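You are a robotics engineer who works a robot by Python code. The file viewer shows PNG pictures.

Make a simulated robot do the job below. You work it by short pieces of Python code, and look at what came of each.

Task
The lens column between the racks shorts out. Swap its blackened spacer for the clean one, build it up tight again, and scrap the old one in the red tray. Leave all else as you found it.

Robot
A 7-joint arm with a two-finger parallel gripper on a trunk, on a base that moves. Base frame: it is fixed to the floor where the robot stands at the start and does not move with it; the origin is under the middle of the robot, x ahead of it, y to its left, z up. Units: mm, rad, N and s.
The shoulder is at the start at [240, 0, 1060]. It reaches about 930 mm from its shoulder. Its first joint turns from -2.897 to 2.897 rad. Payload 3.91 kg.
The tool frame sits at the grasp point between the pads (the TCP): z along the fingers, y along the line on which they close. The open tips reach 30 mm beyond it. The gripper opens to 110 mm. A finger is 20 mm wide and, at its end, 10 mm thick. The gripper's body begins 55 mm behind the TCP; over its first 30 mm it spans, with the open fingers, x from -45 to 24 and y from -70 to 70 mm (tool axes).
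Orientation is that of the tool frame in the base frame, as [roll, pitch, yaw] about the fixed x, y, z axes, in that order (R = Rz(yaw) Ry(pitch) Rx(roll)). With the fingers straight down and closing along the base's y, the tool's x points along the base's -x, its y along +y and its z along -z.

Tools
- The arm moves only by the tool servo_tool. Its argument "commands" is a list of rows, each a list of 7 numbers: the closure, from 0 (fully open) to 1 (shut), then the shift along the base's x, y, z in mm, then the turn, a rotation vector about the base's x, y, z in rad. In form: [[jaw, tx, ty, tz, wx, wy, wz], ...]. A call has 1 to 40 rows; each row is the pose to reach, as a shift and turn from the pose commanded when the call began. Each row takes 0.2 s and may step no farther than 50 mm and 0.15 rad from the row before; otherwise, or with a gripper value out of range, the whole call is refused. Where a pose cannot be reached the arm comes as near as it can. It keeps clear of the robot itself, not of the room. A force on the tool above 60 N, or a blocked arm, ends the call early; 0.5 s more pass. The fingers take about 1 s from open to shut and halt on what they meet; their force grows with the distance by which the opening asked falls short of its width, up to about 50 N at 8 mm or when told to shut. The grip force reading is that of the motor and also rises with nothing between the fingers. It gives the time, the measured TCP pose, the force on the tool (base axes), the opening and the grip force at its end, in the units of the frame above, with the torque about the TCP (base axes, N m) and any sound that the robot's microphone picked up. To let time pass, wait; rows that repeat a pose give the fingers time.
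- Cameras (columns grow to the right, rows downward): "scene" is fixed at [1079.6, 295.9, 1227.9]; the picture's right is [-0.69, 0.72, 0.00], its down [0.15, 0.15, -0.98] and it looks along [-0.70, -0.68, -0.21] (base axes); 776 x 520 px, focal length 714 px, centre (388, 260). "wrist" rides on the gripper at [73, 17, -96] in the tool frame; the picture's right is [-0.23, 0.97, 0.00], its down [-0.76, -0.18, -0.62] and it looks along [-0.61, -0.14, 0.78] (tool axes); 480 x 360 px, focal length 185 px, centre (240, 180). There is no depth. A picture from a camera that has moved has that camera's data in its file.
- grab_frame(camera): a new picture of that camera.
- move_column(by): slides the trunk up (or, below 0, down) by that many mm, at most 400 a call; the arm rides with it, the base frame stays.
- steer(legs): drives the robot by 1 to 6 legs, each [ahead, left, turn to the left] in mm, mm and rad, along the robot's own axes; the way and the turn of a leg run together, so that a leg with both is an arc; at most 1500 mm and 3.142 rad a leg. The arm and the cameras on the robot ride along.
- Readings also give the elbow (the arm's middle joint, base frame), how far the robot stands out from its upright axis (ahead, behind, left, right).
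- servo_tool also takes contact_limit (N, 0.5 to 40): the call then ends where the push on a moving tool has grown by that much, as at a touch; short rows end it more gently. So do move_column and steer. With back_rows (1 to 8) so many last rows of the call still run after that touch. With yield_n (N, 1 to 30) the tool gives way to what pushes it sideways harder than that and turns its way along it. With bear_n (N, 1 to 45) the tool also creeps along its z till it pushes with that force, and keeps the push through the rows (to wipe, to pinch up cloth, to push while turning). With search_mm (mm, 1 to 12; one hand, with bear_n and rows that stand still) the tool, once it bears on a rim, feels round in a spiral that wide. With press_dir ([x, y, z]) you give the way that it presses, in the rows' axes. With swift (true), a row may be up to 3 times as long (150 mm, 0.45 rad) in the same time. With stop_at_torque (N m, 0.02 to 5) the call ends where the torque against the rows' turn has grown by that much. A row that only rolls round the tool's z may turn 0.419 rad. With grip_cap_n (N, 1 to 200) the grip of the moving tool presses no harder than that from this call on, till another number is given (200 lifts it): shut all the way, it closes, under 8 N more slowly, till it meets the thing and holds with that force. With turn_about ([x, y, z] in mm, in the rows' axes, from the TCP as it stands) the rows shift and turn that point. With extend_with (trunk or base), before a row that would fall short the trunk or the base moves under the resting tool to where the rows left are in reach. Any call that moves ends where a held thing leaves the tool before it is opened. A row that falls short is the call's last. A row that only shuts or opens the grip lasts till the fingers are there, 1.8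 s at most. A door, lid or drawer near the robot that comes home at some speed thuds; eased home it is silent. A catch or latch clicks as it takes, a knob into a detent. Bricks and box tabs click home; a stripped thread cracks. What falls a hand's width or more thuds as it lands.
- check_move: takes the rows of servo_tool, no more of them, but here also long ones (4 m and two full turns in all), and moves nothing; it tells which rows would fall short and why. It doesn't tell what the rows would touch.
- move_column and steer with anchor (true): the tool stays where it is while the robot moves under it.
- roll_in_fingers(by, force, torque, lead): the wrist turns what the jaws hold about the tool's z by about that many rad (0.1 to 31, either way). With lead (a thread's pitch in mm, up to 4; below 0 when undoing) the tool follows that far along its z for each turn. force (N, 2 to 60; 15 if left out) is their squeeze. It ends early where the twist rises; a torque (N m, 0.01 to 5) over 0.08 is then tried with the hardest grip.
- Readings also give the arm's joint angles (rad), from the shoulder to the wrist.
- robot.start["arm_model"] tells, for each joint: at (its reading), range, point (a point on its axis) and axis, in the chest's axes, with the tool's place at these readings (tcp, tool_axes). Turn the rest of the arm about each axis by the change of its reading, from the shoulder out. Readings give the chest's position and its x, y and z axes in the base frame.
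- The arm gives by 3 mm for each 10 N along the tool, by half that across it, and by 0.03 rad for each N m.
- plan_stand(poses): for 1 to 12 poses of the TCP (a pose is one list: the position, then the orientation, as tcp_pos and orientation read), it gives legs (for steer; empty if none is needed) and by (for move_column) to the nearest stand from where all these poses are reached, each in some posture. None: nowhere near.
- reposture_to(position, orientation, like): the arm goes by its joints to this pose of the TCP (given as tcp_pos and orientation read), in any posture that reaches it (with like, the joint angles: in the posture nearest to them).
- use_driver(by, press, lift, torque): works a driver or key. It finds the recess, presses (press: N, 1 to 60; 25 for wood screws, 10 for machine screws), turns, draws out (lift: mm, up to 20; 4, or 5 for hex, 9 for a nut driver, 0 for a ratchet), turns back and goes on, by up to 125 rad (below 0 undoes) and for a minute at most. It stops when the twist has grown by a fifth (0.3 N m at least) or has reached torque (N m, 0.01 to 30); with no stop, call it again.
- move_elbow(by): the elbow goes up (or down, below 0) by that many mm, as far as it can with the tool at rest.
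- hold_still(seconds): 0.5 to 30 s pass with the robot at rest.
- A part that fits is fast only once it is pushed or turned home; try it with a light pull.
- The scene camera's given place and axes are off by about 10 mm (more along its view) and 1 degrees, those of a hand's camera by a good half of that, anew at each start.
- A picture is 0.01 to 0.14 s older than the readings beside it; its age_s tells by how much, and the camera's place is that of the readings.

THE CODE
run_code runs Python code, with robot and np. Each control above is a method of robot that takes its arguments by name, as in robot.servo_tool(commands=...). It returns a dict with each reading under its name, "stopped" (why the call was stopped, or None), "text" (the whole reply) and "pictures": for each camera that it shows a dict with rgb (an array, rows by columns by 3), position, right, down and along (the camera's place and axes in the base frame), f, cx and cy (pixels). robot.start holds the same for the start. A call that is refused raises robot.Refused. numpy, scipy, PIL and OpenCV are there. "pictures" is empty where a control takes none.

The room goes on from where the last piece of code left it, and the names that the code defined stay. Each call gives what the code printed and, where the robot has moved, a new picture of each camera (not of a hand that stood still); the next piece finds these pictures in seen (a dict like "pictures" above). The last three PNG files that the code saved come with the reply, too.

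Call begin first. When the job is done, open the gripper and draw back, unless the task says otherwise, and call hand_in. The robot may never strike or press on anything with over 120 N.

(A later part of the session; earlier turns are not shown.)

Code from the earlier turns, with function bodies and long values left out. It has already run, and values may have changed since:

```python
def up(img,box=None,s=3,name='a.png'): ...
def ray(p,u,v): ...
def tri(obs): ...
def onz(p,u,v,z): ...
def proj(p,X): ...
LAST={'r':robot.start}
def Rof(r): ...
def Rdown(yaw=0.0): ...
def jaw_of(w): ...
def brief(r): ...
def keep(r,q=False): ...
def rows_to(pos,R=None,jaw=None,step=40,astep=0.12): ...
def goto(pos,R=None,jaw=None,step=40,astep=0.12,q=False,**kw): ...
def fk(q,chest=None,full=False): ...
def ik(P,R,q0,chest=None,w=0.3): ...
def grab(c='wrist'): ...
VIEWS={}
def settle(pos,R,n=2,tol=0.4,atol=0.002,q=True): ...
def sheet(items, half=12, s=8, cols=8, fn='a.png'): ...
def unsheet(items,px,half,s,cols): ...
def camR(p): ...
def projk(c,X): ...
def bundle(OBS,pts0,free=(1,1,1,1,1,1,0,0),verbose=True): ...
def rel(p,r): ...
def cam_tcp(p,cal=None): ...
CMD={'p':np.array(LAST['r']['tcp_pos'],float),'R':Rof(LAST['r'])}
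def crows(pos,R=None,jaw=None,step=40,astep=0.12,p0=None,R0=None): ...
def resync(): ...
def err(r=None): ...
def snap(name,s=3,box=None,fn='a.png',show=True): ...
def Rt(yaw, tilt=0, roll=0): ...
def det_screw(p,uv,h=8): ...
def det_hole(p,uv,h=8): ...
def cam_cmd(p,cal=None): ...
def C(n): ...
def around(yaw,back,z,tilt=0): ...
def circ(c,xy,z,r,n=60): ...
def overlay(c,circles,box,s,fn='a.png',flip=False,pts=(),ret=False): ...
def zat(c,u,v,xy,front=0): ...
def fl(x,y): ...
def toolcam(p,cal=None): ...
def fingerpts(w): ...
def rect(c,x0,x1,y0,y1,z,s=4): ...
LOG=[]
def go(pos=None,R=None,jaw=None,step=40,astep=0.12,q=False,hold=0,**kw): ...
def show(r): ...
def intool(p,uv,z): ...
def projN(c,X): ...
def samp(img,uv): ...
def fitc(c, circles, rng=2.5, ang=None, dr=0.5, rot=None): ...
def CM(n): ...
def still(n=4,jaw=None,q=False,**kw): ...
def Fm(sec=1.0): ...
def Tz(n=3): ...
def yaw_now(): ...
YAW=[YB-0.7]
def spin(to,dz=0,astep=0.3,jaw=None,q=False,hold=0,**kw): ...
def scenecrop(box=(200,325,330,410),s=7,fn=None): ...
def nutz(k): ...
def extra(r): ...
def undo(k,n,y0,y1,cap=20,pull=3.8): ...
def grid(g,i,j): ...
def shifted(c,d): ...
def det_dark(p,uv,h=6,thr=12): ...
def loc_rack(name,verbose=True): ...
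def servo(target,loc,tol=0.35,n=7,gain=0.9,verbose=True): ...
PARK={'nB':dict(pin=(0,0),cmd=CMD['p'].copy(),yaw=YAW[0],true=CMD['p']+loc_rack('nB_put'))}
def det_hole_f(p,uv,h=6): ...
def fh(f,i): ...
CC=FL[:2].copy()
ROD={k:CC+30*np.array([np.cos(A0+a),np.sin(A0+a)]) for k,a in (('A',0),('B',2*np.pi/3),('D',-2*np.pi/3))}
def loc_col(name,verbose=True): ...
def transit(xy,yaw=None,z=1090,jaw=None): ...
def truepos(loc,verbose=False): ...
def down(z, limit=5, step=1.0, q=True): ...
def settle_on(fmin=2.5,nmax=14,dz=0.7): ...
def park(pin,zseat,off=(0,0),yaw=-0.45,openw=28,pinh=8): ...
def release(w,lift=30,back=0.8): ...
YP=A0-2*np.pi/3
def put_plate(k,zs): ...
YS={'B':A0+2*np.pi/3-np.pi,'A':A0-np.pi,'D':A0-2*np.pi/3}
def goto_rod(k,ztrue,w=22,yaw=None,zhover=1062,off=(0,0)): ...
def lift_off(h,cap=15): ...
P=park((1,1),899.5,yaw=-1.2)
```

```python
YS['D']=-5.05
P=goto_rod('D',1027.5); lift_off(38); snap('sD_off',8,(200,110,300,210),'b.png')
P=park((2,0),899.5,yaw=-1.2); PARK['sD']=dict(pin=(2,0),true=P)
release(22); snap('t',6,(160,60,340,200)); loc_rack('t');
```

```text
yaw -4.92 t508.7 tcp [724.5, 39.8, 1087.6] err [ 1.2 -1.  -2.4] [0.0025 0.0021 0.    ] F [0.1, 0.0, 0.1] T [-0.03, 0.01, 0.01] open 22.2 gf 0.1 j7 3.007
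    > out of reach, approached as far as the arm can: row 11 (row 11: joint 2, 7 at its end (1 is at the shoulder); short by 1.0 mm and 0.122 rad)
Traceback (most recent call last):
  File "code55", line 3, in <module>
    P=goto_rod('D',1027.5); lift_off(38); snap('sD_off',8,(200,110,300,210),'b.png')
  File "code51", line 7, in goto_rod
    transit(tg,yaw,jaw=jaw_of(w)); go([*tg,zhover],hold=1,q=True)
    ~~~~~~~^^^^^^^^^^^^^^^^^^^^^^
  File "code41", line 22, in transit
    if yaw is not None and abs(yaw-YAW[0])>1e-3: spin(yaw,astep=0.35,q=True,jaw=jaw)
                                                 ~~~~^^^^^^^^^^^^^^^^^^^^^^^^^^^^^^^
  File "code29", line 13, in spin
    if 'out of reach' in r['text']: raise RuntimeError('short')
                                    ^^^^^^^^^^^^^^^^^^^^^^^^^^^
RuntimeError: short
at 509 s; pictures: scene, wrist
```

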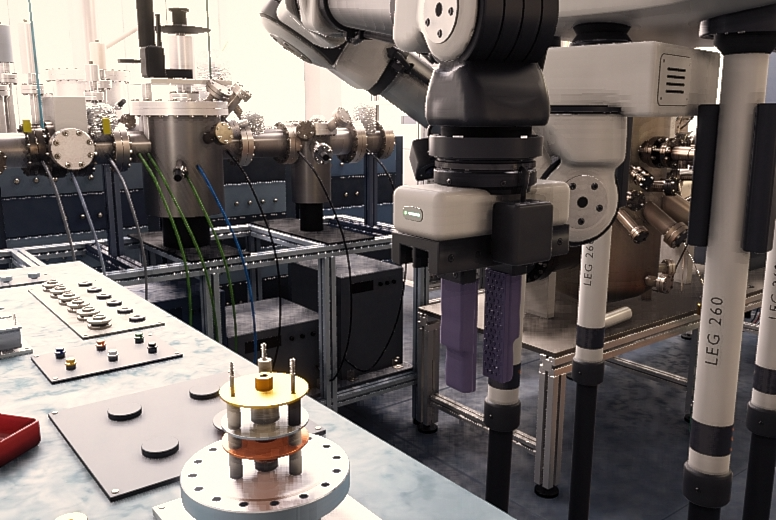

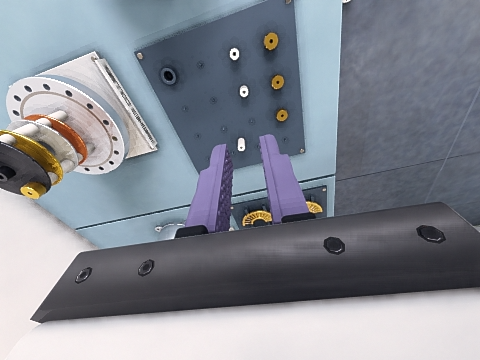

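```python
spin(-4.2,hold=1)
es=[]
for P_ in ([720,-40,1090],[716,-120,1090],[*ROD['D'],1090]):
    r=go(P_,hold=1); es.append(np.r_[err()])
print(np.mean(es,0), LAST['r']['joint angles'],LAST['r']['elbow'])
```

```text
yaw -4.20 t509.7 tcp [724.3, 40.3, 1087.2] err [ 1.  -0.5 -2.8] [-0.0008  0.0014  0.0024] F [1.0, -0.9, 0.2] T [-0.01, 0.0, -0.02] open 22.2 gf 0.0 j7 2.416
t510.9 tcp [722.7, -39.6, 1088.6] err [ 2.7  0.4 -1.4] [ 0.0023  0.002  -0.0026] F [-0.5, -0.9, -1.2] T [0.0, -0.02, 0.0] open 22.2 gf 0.0 j7 2.292
t512.0 tcp [718.2, -120.4, 1088.3] err [ 2.2 -0.4 -1.7] [ 0.0023  0.002  -0.0026] F [0.3, 0.1, -0.2] T [-0.03, -0.02, -0.03] open 22.2 gf 0.0 j7 2.14
t513.1 tcp [713.5, -211.8, 1088.6] err [ 0.2 -0.8 -1.4] [ 0.0023  0.002  -0.0026] F [-0.2, 0.7, 0.4] T [-0.02, 0.0, 0.02] open 22.2 gf 0.1 j7 1.899
[ 1.7        -0.26666667 -1.5         0.0023      0.002      -0.0026    ] [1.278, 1.81, -1.267, 2.056, -1.213, 1.717, 1.899] [451.4, -451.8, 1229.1]
at 513 s; pictures: scene, wrist
```

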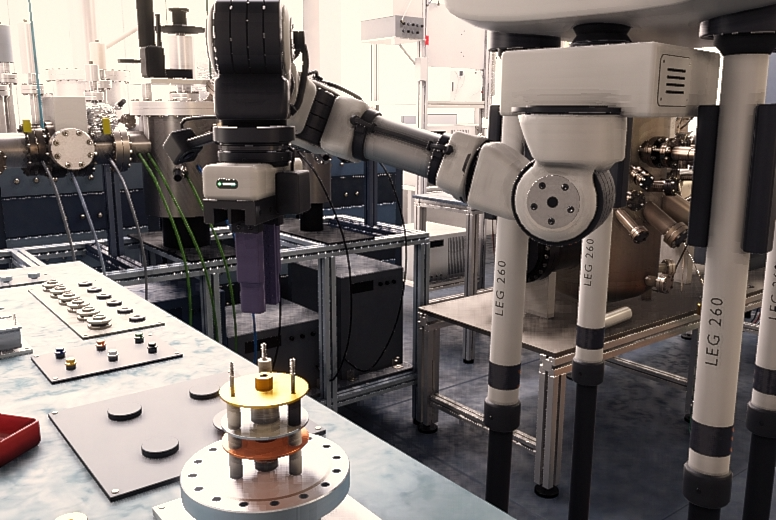

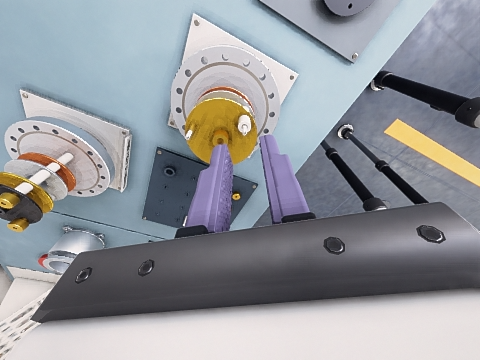

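```python
ER=np.array([(l[3]*l[1].inv()).as_rotvec() for l in LOG]); print(ER.mean(0),ER[-100:].mean(0),ER.std(0))
CMD['p']=CMD['p']+[0.7,0,-1.6]
def transit(xy,yaw=None,z=1090,jaw=None):
    if CMD['p'][2]<z-1: go([*CMD['p'][:2],z],q=True)
    if yaw is not None and yaw<-3.5: go([*xy,z],q=True,jaw=jaw)
    if yaw is not None and abs(yaw-YAW[0])>1e-3: spin(yaw,astep=0.35,q=True,jaw=jaw)
    go([*xy,z],q=True,jaw=jaw)
P=goto_rod('D',1027.5); lift_off(38); snap('sD_off',8,(200,110,300,210),'b.png')
P=park((2,0),899.5,yaw=-1.2); PARK['sD']=dict(pin=(2,0),true=P)
release(22); snap('t',6,(160,60,340,200)); loc_rack('t');
```

```text
[0.00068909 0.00055585 0.00132535] [0.00097289 0.00100794 0.00136232] [0.00226492 0.00271829 0.00326088]
true-cmd [-0.82 -1.82  0.33] n 11 rms 0.48 reading [-0.3 -0.9 -0.1]
true-cmd [-0.12 -2.07  0.09] n 11 rms 0.52 reading [ 1.8 -0.9 -0.7]
  e [ 0.06 -0.48] d [-0.39 -1.51  0.11]
  e [ 0.09 -0.52] d [-0.46 -1.13 -0.19]
  e [ 0.03 -0.46] d [-0.47 -0.82 -0.1 ]
  e [-0.67  0.29] d [ 0.21 -1.26 -0.04]
true-cmd [-0.79 -1.41 -0.13] n 11 rms 0.54 reading [ 0.  -0.4 -0.5]
at [ 712.47 -211.23 1027.28] [ 713.27 -210.98]
t522.9 tcp [713.4, -210.2, 1026.9] err [ 0.1 -0.4 -0.5] [ 0.0009  0.0024 -0.0006] F [-0.05, -0.04, -0.07] T [0.01, 0.01, -0.03] open 10.9 gf 21.7 j7 2.738
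t528.5 tcp [713.9, -209.6, 1065.0] err [ 0.6  0.2 -0.4] [ 0.0009  0.0024 -0.0006] F [0.7, 0.5, -0.4] T [0.02, -0.01, -0.01] open 10.4 gf 19.7 j7 2.723
true-cmd [ 0.96 -0.82 -1.16] n 4 rms 0.6
  e [-0.47 -0.36] d [ 1.43 -0.46 -0.91]
  e [-0.27 -0.02] d [ 1.55 -0.55 -1.19]
t543.0 tcp [764.6, -15.2, 899.2] err [ 0.5 -0.9  0.5] [-0.0002 -0.005  -0.0056] F [0.8, -1.43, 3.08] T [-0.01, 0.0, 0.01] open 10.4 gf 19.6 j7 -0.693
at [765.9 -14.6 899.4] seat 899.5
t545.9 tcp [765.4, -14.8, 929.2] err [ 1.3 -0.5 -0.3] [-0.0009 -0.0031 -0.0036] F [0.0, 0.3, 0.0] T [-0.02, 0.0, -0.01] open 22.5 gf 0.1 j7 -0.698
true-cmd [1.45 0.17 0.07] n 5 rms 0.77
at 546 s; pictures: scene, wrist, b.png, a.png
```

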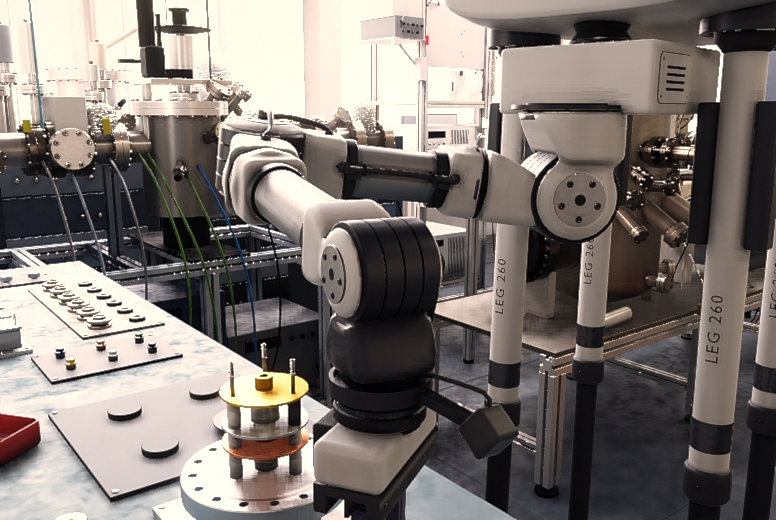

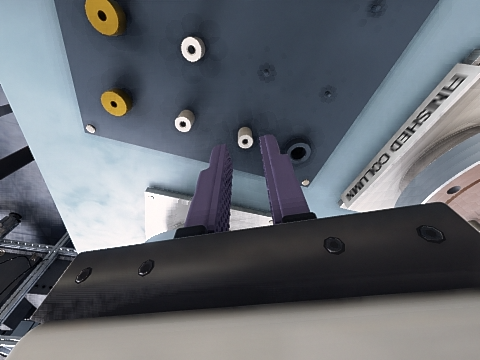

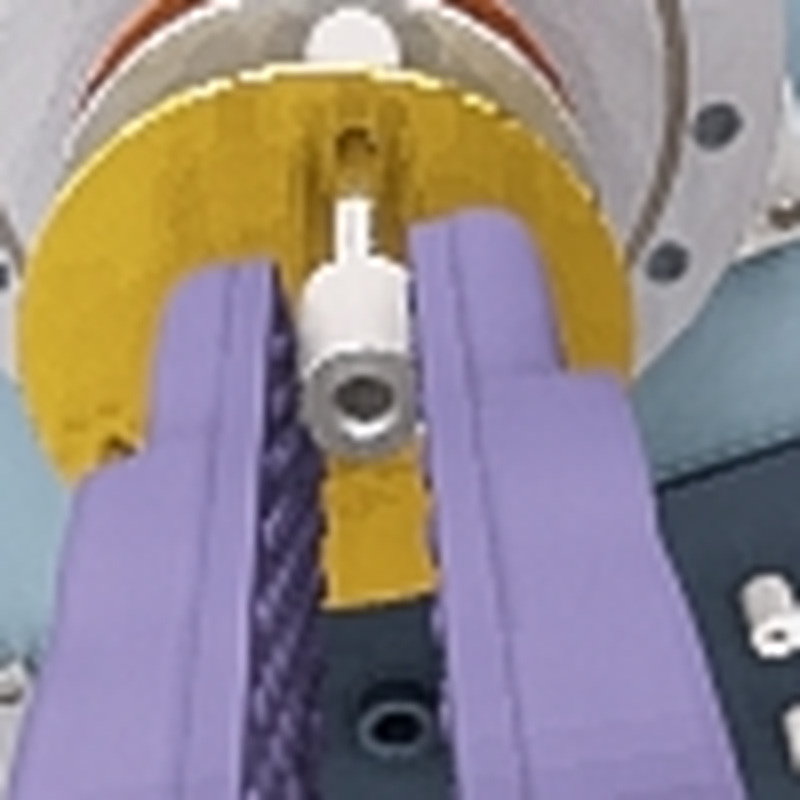

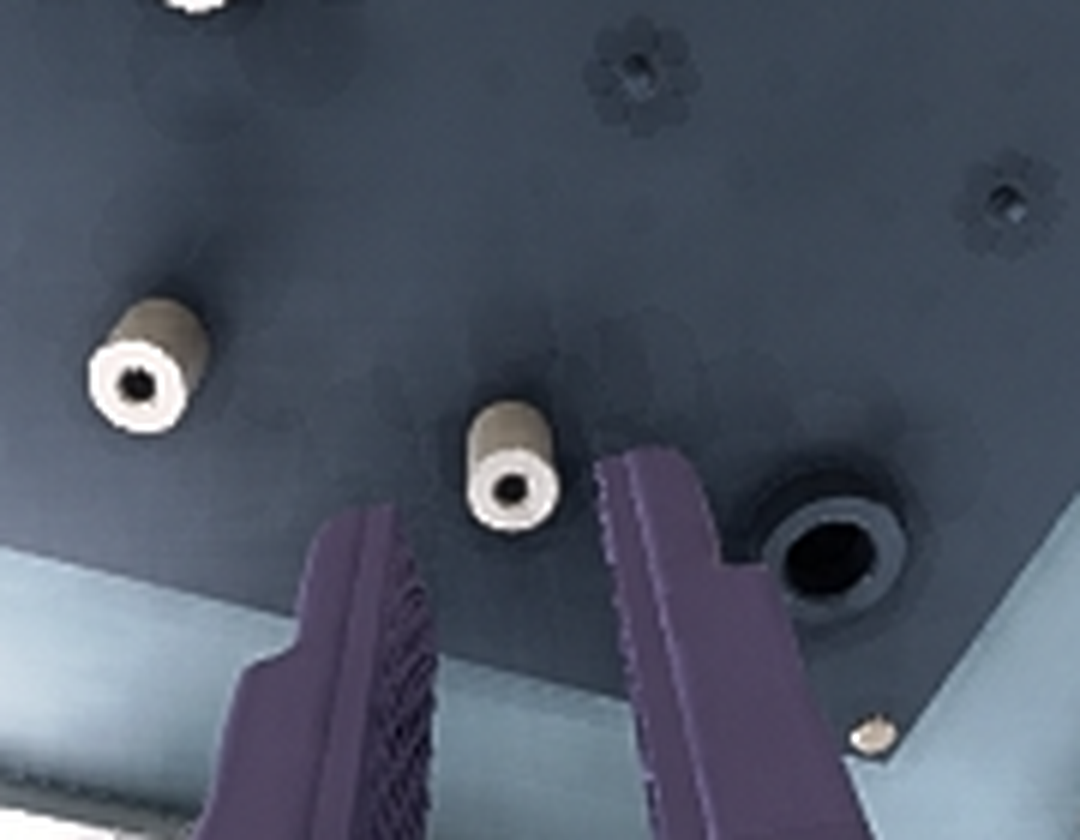

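```python
transit(CC,YP,jaw=jaw_of(24)); go([*CC,1062],hold=1)
snap('t',show=False); d=loc_col('t'); c=shifted(CM('t'),d); o=fitc(c,[(CC,1005.3,8),(CC,1005.3,3.6)]); print('hub off',o)
tg=CC+o
go([*(tg-d[:2]),1031-d[2]],step=5,hold=1,contact_limit=6)
P=truepos(loc_col,True); go(CMD['p']+[*(0.7*(tg-P[:2])),1026-P[2]],step=2,hold=1,contact_limit=6)
snap('t',show=False); d=loc_col('t'); c=shifted(CM('t'),d); o=fitc(c,[(CC,1005.3,8),(CC,1005.3,3.6)]); print('hub off',o); tg=CC+o
servo(tg,loc_col,tol=0.4,n=4,gain=0.7)
snap('t',show=False); d=loc_col('t'); print(CMD['p']+d,tg)
overlay(shifted(CM('t'),d),[(tg,993.3,38.3),(tg,1005.3,8)],(180,80,320,220),7,pts=[[*ROD[k],1025] for k in 'ABD'],fn='b.png')
scenecrop((200,325,330,430),fn='a.png');
```

```text
t551.1 tcp [731.0, -186.8, 1061.7] err [-1.   0.8 -0.3] [-0.0022 -0.0028  0.0008] F [-0.2, -0.2, 0.9] T [0.02, 0.0, 0.02] open 23.8 gf 0.1 j7 -0.009
true-cmd [-0.14 -0.64 -0.22] n 9 rms 0.26 reading [-1.   0.8 -0.3]
hub off [-0.05  0.2 ]
t552.9 tcp [732.0, -188.1, 1029.5] err [-0.1 -1.4 -1.7] [-0.0022 -0.0028  0.0008] F [0.0, -0.6, -0.4] T [0.01, 0.0, 0.01] open 23.8 gf 0.0 j7 0.002
true-cmd [ 0.69 -1.42 -1.18] n 6 rms 0.22 reading [-0.1 -1.4 -1.7]
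t553.8 tcp [731.5, -187.5, 1027.2] err [-0.  -1.3  0. ] [-0.0022 -0.0028  0.0008] F [0.3, 0.4, 0.3] T [-0.02, 0.01, 0.04] open 23.8 gf 0.1 j7 0.003
true-cmd [ 0.91 -1.54 -0.45] n 5 rms 0.19 reading [-0.  -1.3  0. ]
hub off [-0.15  0.05]
  e [-0.54  0.11] d [ 0.88 -1.45 -0.17]
  e [-0.2  -0.17] d [ 0.92 -1.24 -0.32]
true-cmd [ 0.92 -1.23 -0.31] n 4 rms 0.21 reading [ 0.  -1.1 -0.1]
[ 732.08616165 -187.34292098 1026.87344514] [ 731.88163407 -187.52464185]
at 554 s; pictures: scene, wrist, b.png, a.png
```

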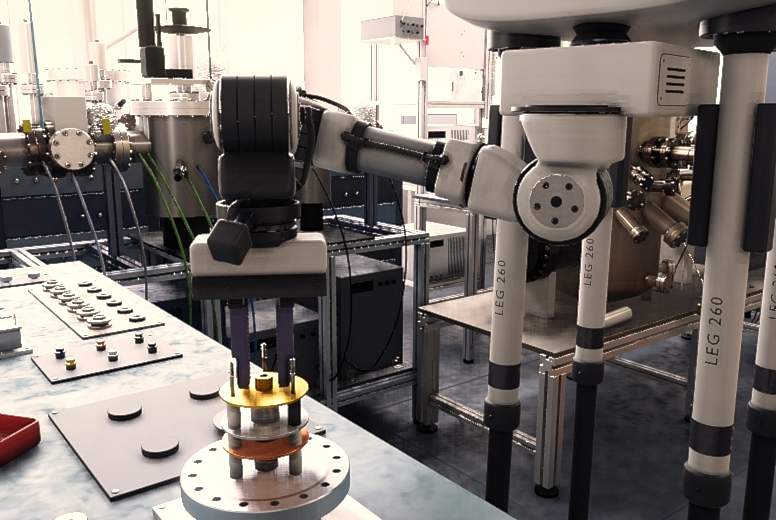

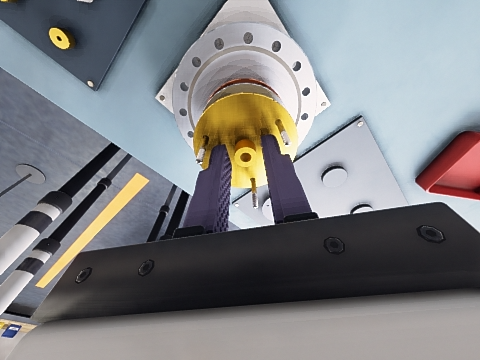

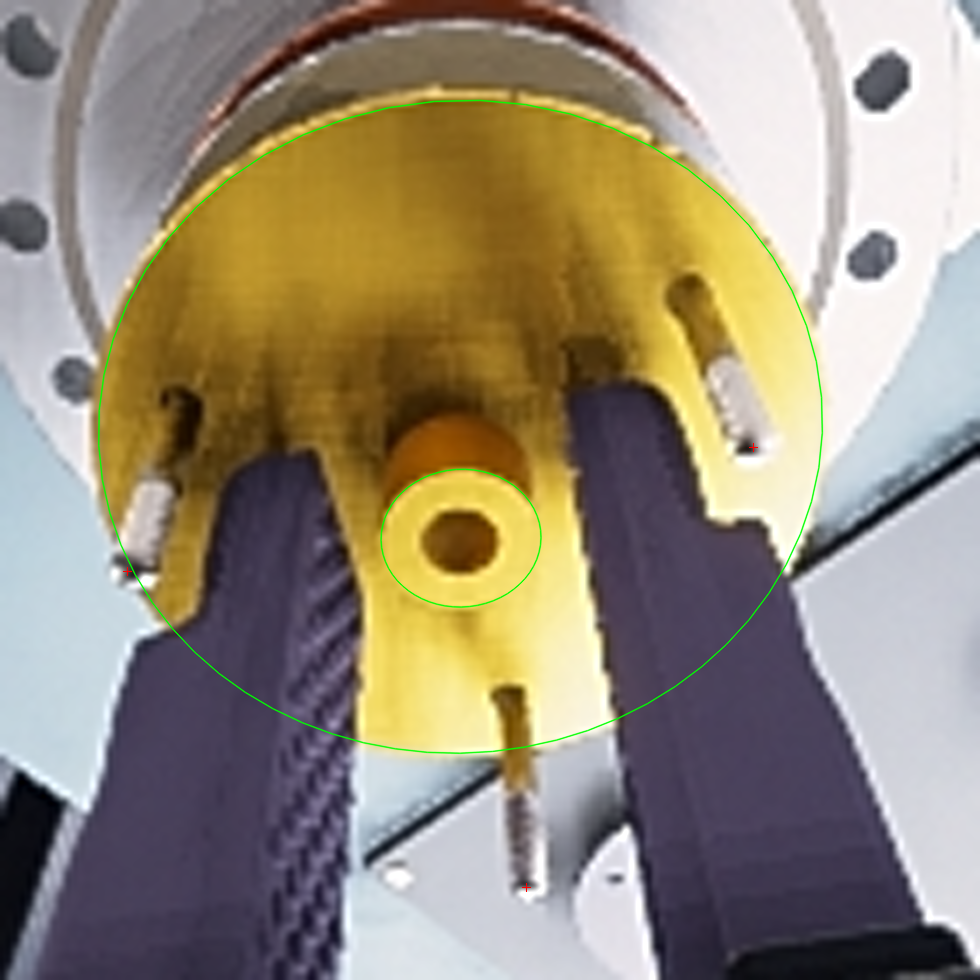

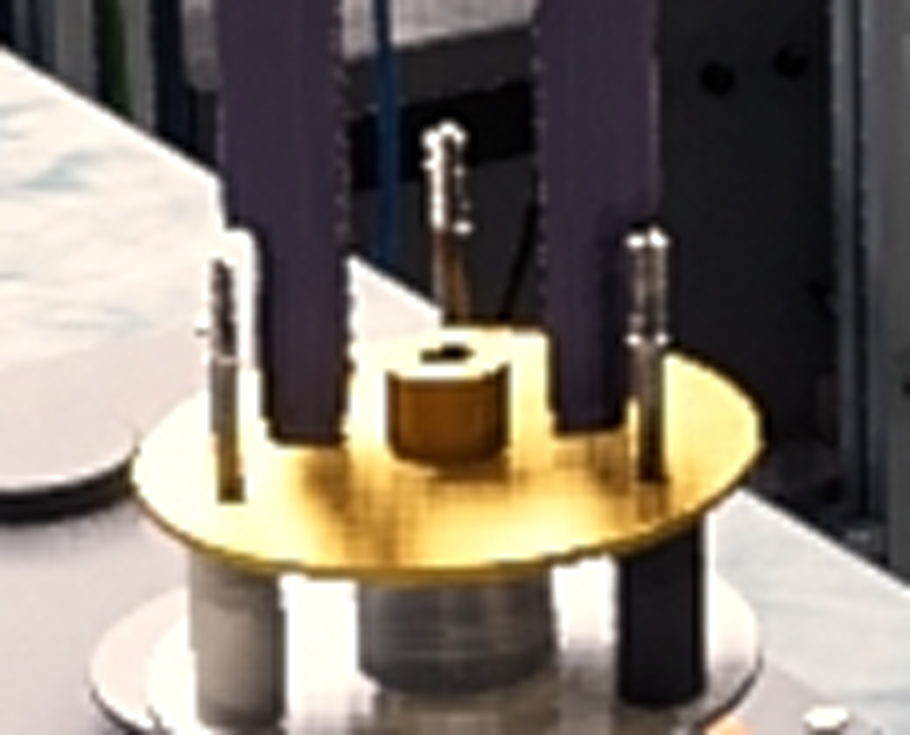

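```python
still(5,1.0,grip_cap_n=25)
p=snap('gold_grip',show=False); d=loc_col('gold_grip'); PARK['gold']=dict(true=CMD['p']+d); print(PARK['gold'])
r=go(CMD['p']+[0,0,28],step=1,contact_limit=6,hold=1); snap('gold_up1',7,(180,80,320,220),'b.png'); loc_col('gold_up1')
if not r['stopped']: r=go(CMD['p']+[0,0,12],step=1,contact_limit=6,hold=1)
snap('gold_up2',7,(180,80,320,220),'c.png')
scenecrop((200,305,330,440),fn='a.png');
```

```text
t556.3 tcp [731.3, -187.4, 1027.1] err [ 0.1 -1.3 -0.1] [-0.0022 -0.0028  0.0008] F [0.01, -0.07, -0.05] T [-0.04, 0.0, 0.01] open 15.2 gf 22.0 j7 0.005
true-cmd [ 1.   -1.46 -0.74] n 5 rms 0.23 reading [ 0.1 -1.3 -0.1]
{'true': array([ 732.16041381, -187.57509283, 1026.43837417])}
t562.3 tcp [732.3, -186.7, 1055.5] err [ 1.1 -0.6  0.3] [-0.0022 -0.0028  0.0008] F [-0.4, 0.5, -1.1] T [-0.01, 0.0, 0.0] open 15.2 gf 22.3 j7 -0.005
true-cmd [ 0.74 -1.88 -1.16] n 7 rms 0.25 reading [ 1.1 -0.6  0.3]
t565.1 tcp [732.3, -185.6, 1068.2] err [1.1 0.5 1. ] [-0.0022 -0.0028  0.0008] F [0.1, -0.2, -0.3] T [-0.01, 0.05, 0.02] open 15.2 gf 22.7 j7 -0.007
at 565 s; pictures: scene, wrist, b.png, c.png, a.png
```

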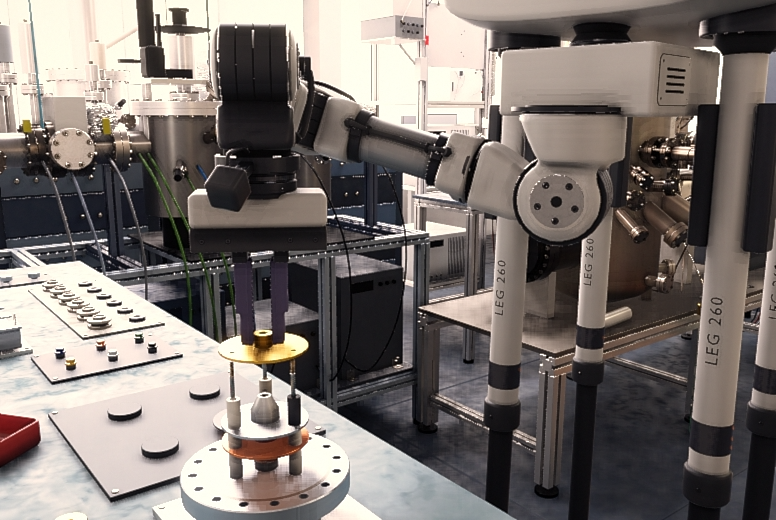

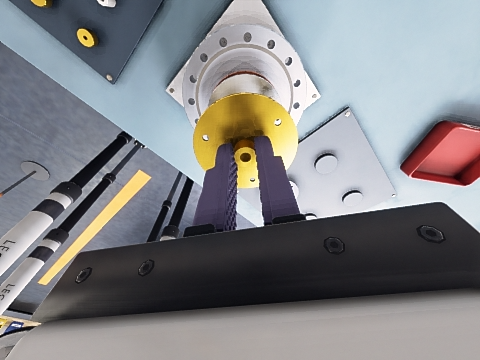

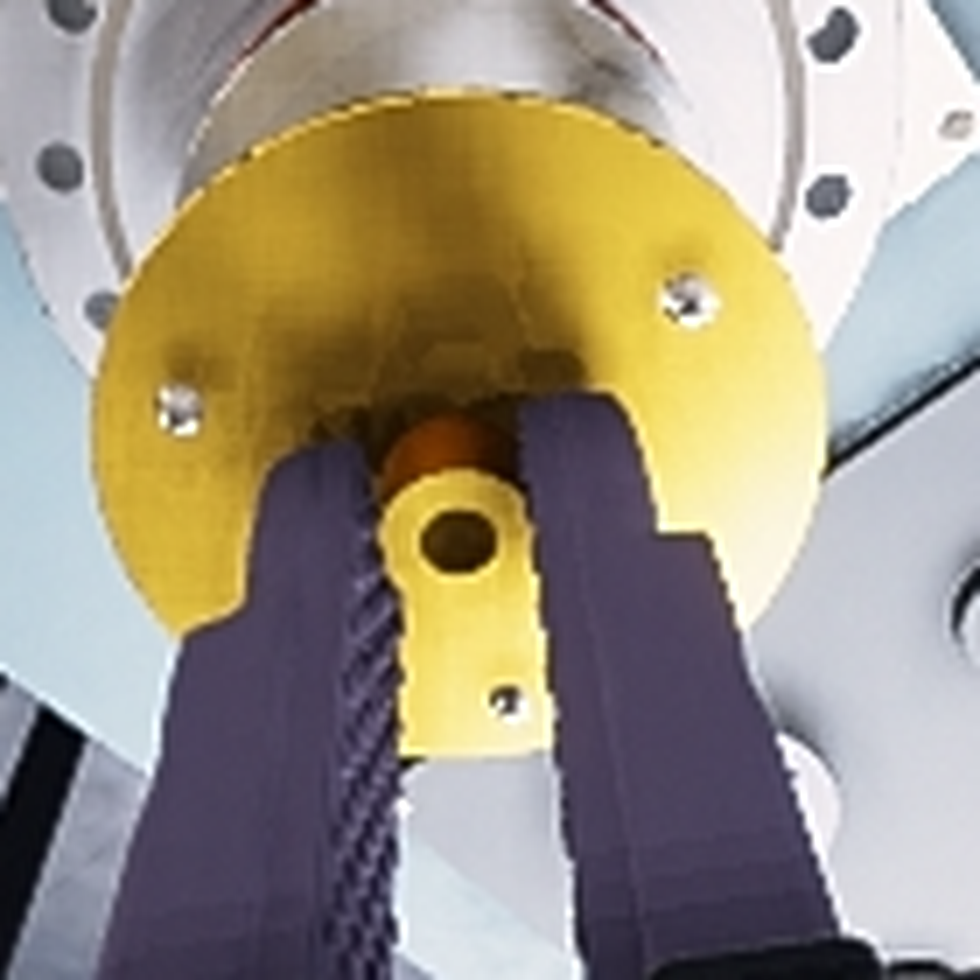

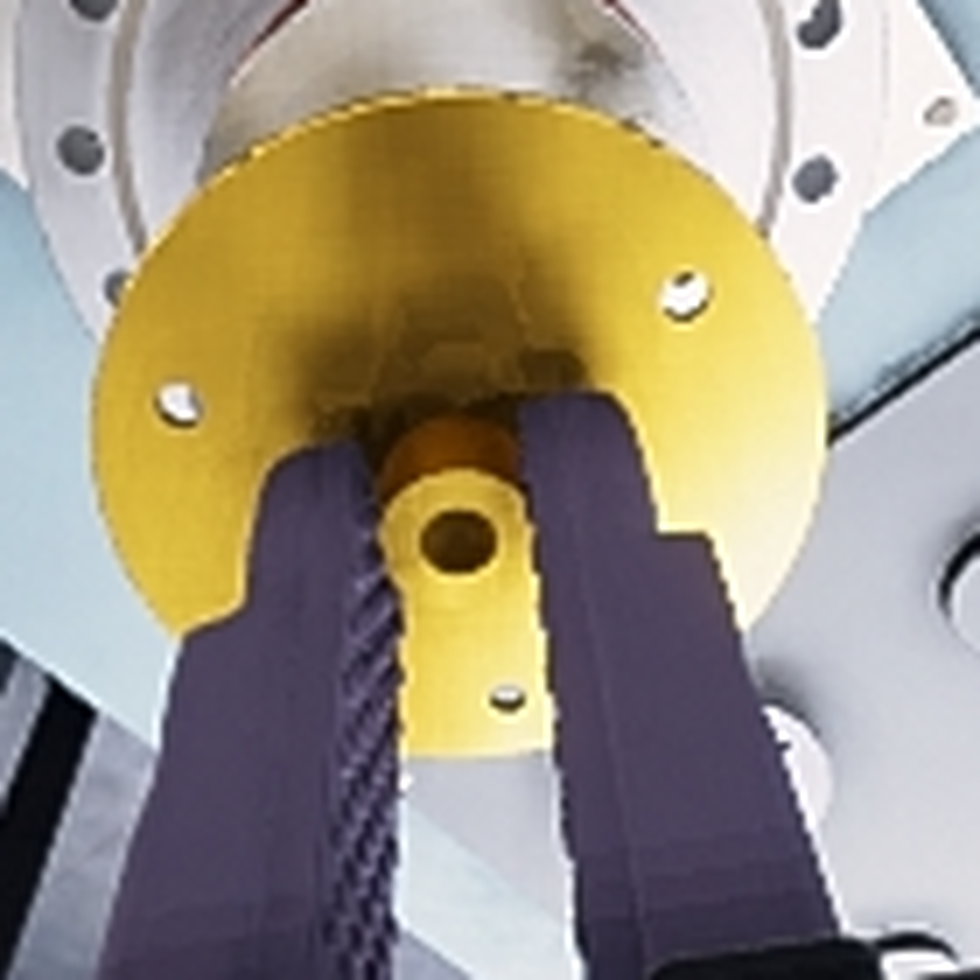

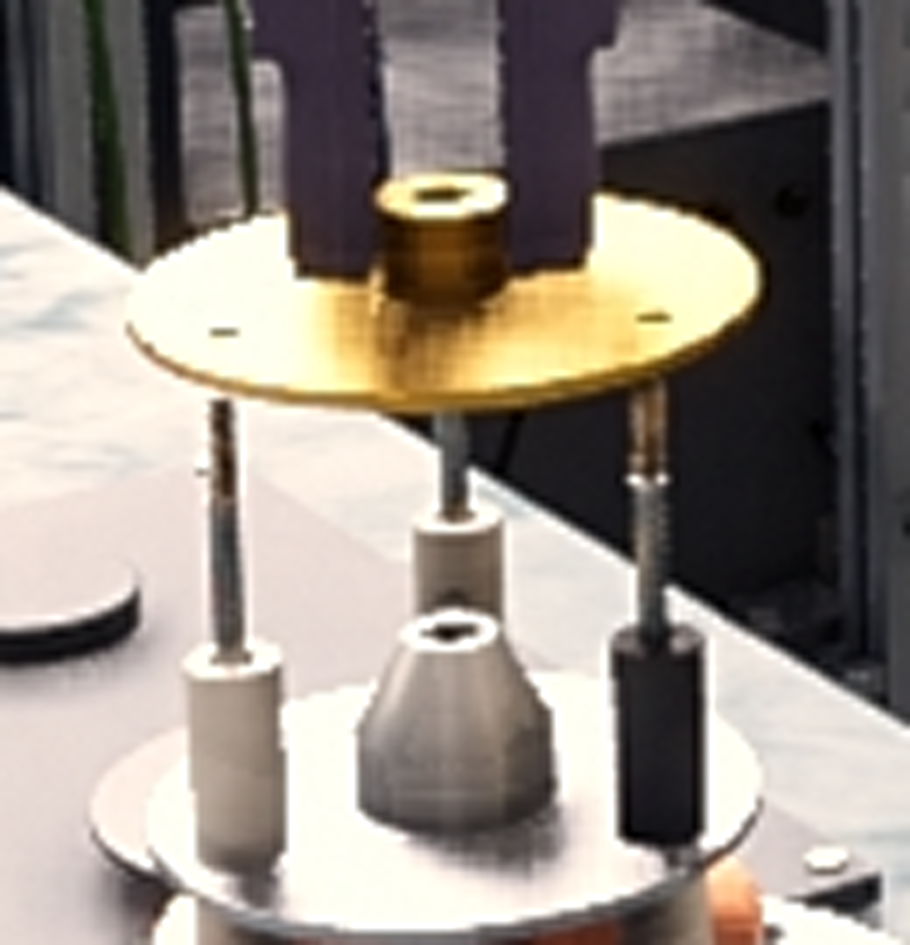

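```python
go(CMD['p']+[0,0,15],step=5,q=True)
P=put_plate(2,910.5); PARK['gold']['ped']=P; PARK['gold']['pedcmd']=CMD['p'].copy()
snap('gold_put',show=False)
release(26,30); snap('gold_rel',5,(140,50,360,220),'b.png')
P=goto_rod('B',1005)
d=loc_col('t');c=shifted(CM('t'),d)
overlay(c,[(ROD[k],z,6) for k in 'B' for z in (991.3,965.3)],(190,100,310,220),8,pts=[[*ROD[k],1025] for k in 'ABD'])
```

```text
t571.1 tcp [732.7, -380.7, 916.8] err [ 1.   0.4 -1.7] [-0.0022 -0.0028  0.0008] F [0.1, 0.4, -1.9] T [0.03, 0.04, 0.0] open 15.2 gf 22.5 j7 -0.499
t573.6 tcp [733.2, -382.4, 909.1] err [ 1.5 -1.3 -1.7] [-0.0022 -0.0028  0.0008] F [0.7, -0.6, 0.4] T [0.02, -0.01, 0.0] open 15.2 gf 22.2 j7 -0.501
    > stopped in row 10: the force on the tool changed by as much as was asked; the commanded pose now lies on the row's line, as far along as the tool got
t575.0 tcp [733.2, -382.4, 909.1] err [ 1.5 -1.3 -0.3] [ 0.0006 -0.0025  0.0008] F [0.24, -0.42, 2.54] T [0.04, 0.03, 0.04] open 15.2 gf 22.7 j7 -0.501
t577.9 tcp [732.5, -381.4, 941.0] err [ 0.8 -0.3  0.8] [-0.0007 -0.0041  0.0008] F [-0.1, -0.4, 0.3] T [0.01, 0.01, 0.0] open 26.3 gf 0.0 j7 -0.501
true-cmd [ 0.35  0.5  -1.46] n 11 rms 0.17 reading [-0.8 -0.2 -1.3]
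true-cmd [0.36 0.28 0.41] n 10 rms 0.14 reading [ 0.7 -0.5  0.6]
  e [-0.28  0.2 ] d [ 0.64  0.14 -0.37]
true-cmd [ 0.65  0.13 -0.38] n 9 rms 0.14 reading [ 0.7 -0.   0. ]
at [ 721.43 -159.83 1004.21] [ 721.14 -159.62]
true-cmd [ 0.65  0.13 -0.38] n 9 rms 0.14 reading [ 0.7 -0.   0. ]
at 586 s; pictures: scene, wrist, b.png, a.png
```

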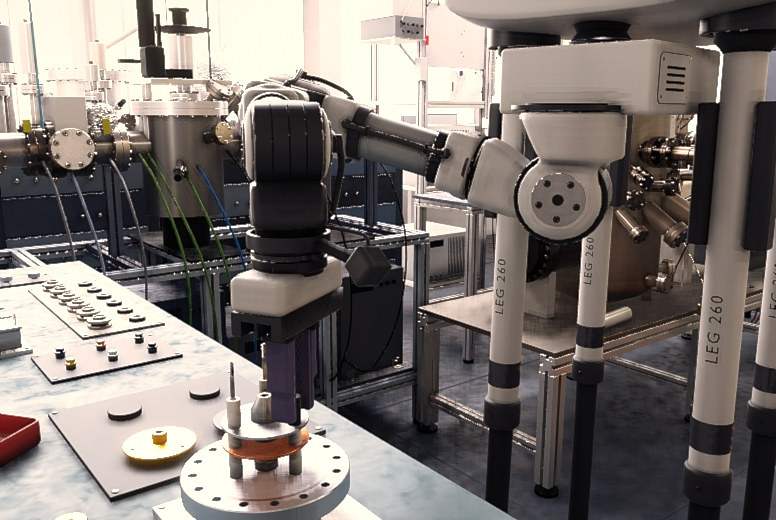

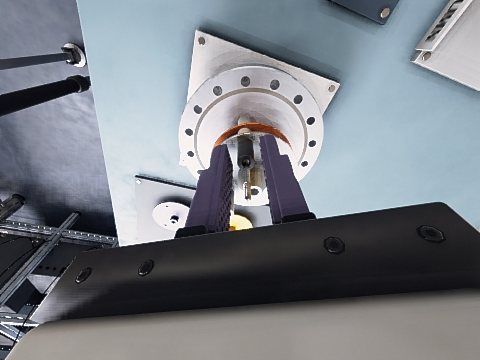

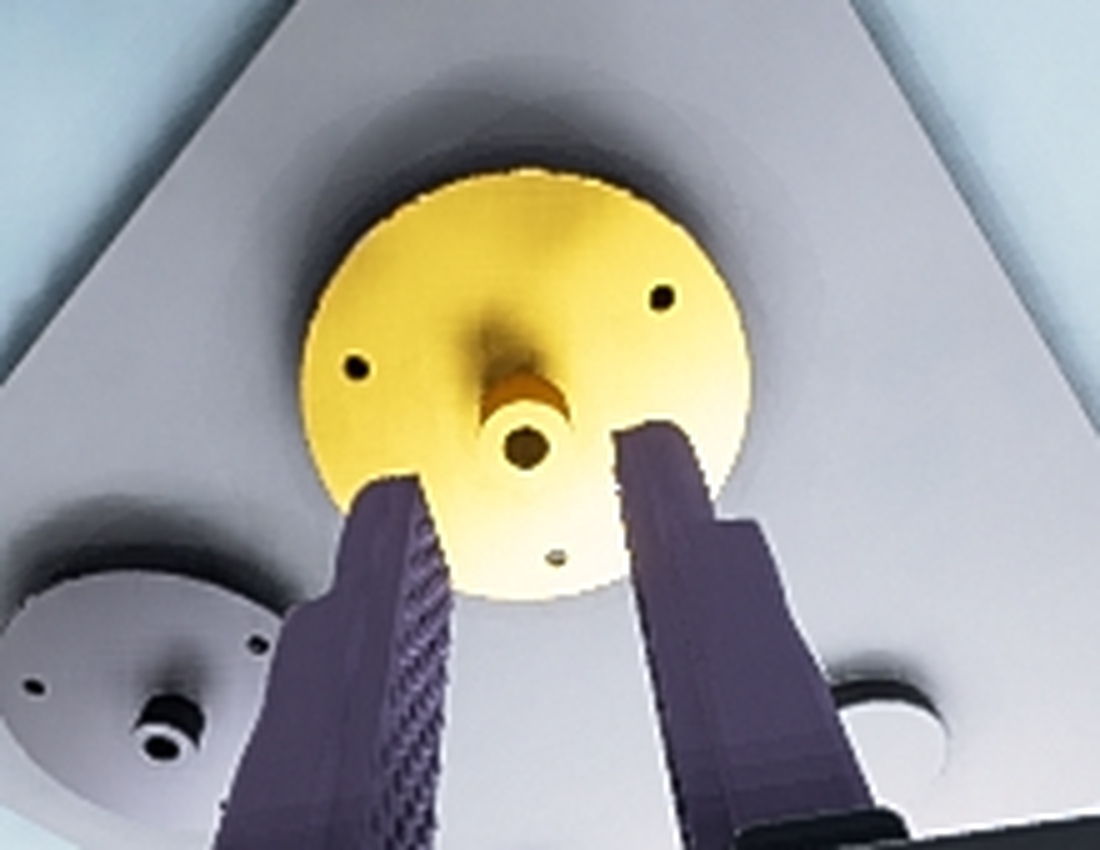

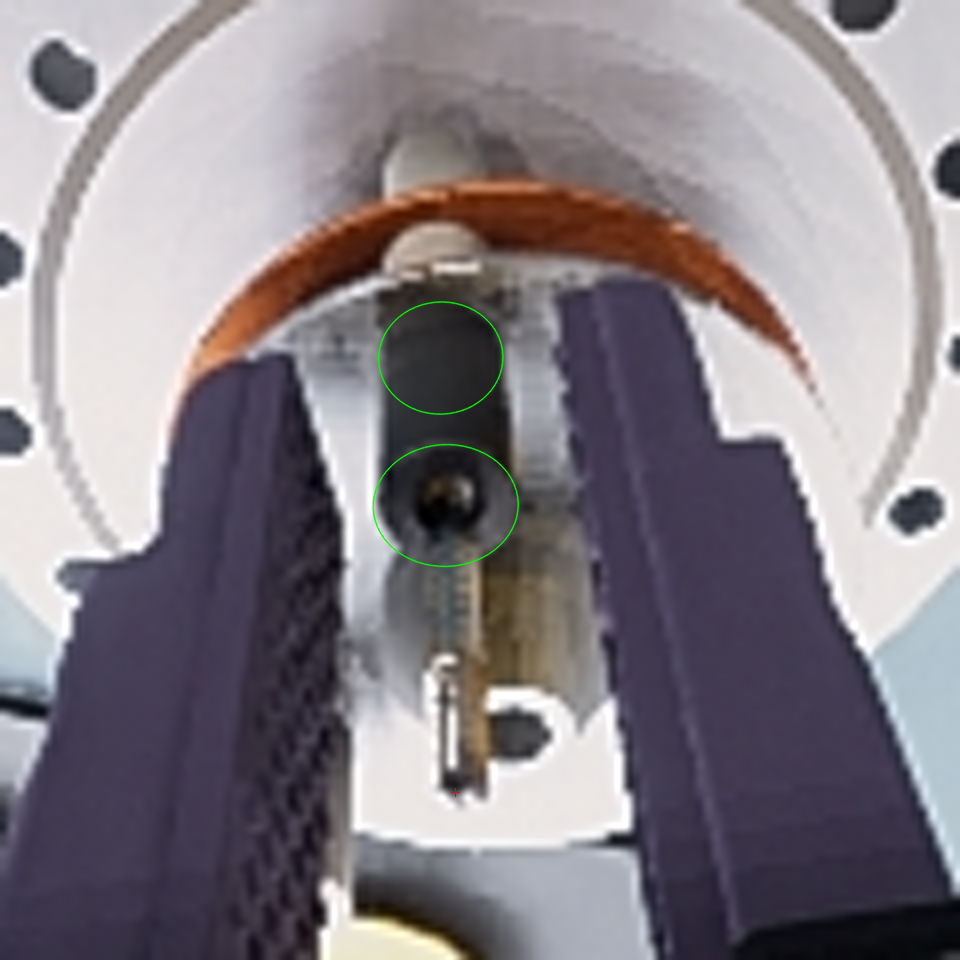

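```python
lift_off(34); r=go(CMD['p']+[0,0,34],step=1.5,contact_limit=6,hold=1); assert not r['stopped']
snap('blk_off',8,(200,110,300,210),'b.png')
c=C('nD_off'); print([onz(c,*uv,890) for uv in [(67,141),(110,178),(58,205),(12,172)]])
transit([860,-470],-1.2,z=1095); print(LAST['r']['joint angles']); go([860,-470,1020],hold=1); snap('tray0',fn='a.png')
```

```text
t588.8 tcp [721.5, -160.0, 1004.6] err [ 0.7 -0.   0. ] [ 0.0035 -0.0036 -0.0014] F [-0.01, 0.06, -0.04] T [0.01, 0.02, 0.04] open 10.8 gf 22.3 j7 -0.972
t593.8 tcp [721.1, -161.2, 1036.8] err [ 0.3 -1.2 -1.8] [ 0.0039 -0.0045 -0.0014] F [2.2, 0.5, -1.2] T [0.05, -0.13, 0.0] open 10.7 gf 21.4 j7 -0.99
t598.9 tcp [721.0, -161.7, 1071.7] err [ 0.2 -1.7 -0.9] [ 0.0035 -0.0036 -0.0014] F [0.0, 0.1, 0.5] T [0.02, 0.01, 0.01] open 10.7 gf 20.9 j7 -1.005
[array([ 799.6, -482.6,  890. ]), array([ 869.8, -440.8,  890. ]), array([ 950.9, -572.7,  890. ]), array([ 870.3, -610.8,  890. ])]
[1.114, 1.817, -1.492, 1.066, -1.386, 1.754, -1.963]
t602.8 tcp [860.7, -468.0, 1021.8] err [0.7 2.  1.8] [ 0.0017 -0.0043 -0.0014] F [-0.4, 0.2, 0.4] T [0.02, 0.0, -0.01] open 10.7 gf 21.1 j7 -1.922
at 603 s; pictures: scene, wrist, b.png, a.png
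```

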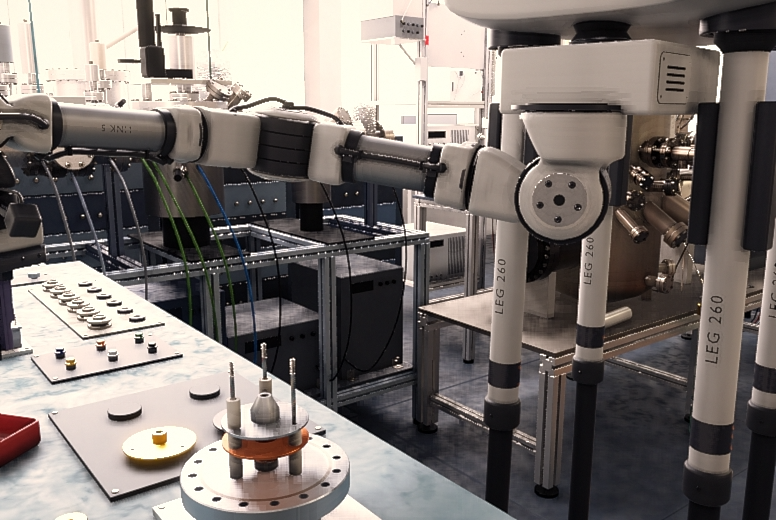

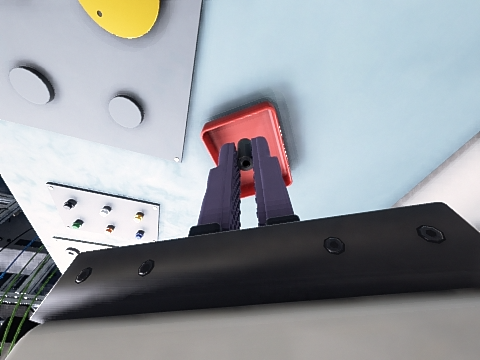

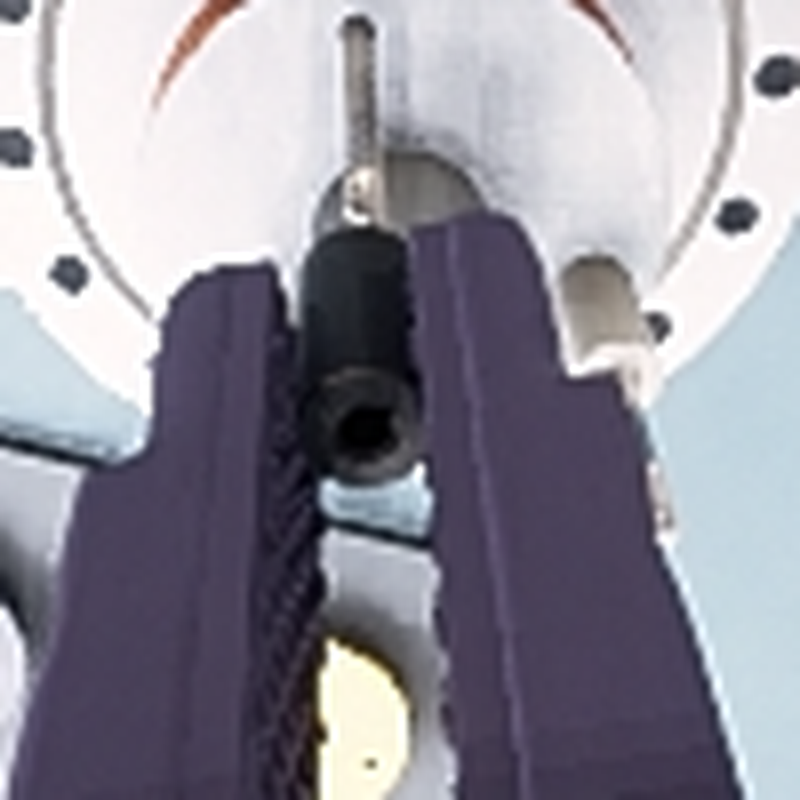

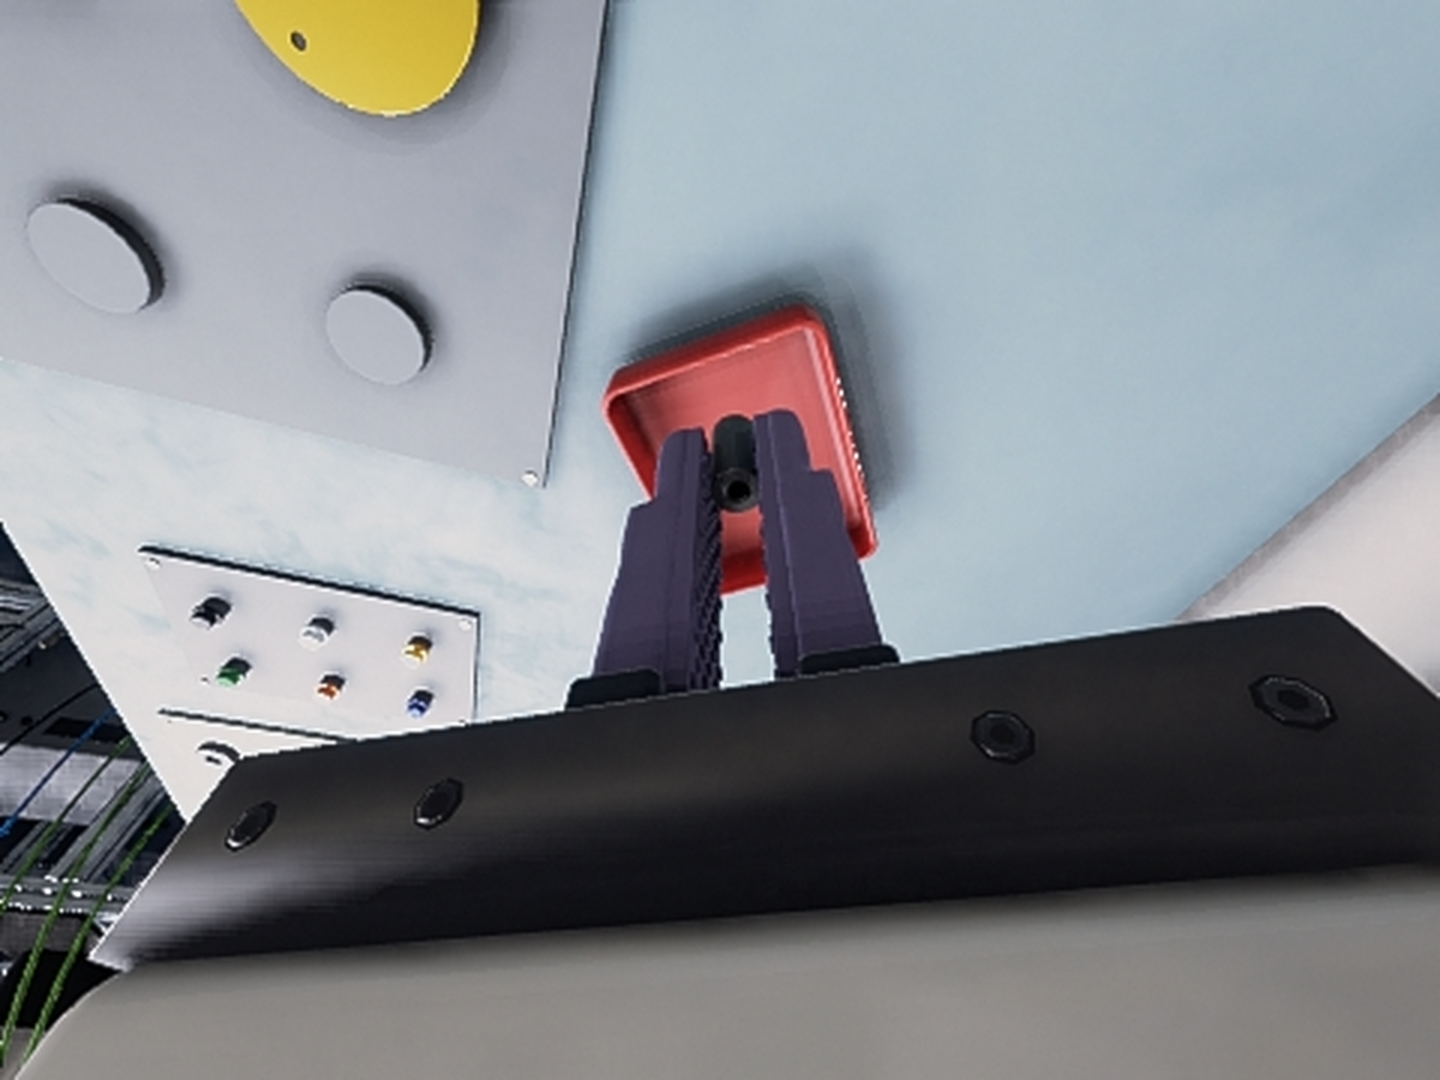

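```python
c=C('tray0'); q=[onz(c,*uv,888) for uv in [(201,134),(273,107),(292,184)]]; print(q); TC=((q[0]+q[2])/2)[:2]; print(TC)
tg=TC+0.15*(q[1][:2]+q[0][:2]-2*TC)/1
print(tg, robot.check_move(commands=crows([*tg,900]))['text'])
go([*tg,1000],q=True); go([*tg,940],step=20,hold=1); snap('tray1',4,(130,40,380,240),'a.png')
```

```text
[array([ 811.7, -509. ,  888. ]), array([ 894.9, -462.7,  888. ]), array([ 954. , -572.4,  888. ])]
[ 882.85 -540.7 ]
[ 873.985 -524.245] every row is in reach
t604.8 tcp [874.3, -525.3, 939.4] err [ 0.3 -1.1 -0.6] [ 0.0019 -0.0021 -0.0024] F [-0.4, 0.0, 0.0] T [0.01, 0.01, 0.01] open 10.7 gf 20.8 j7 -2.11
at 605 s; pictures: scene, wrist, a.png
```

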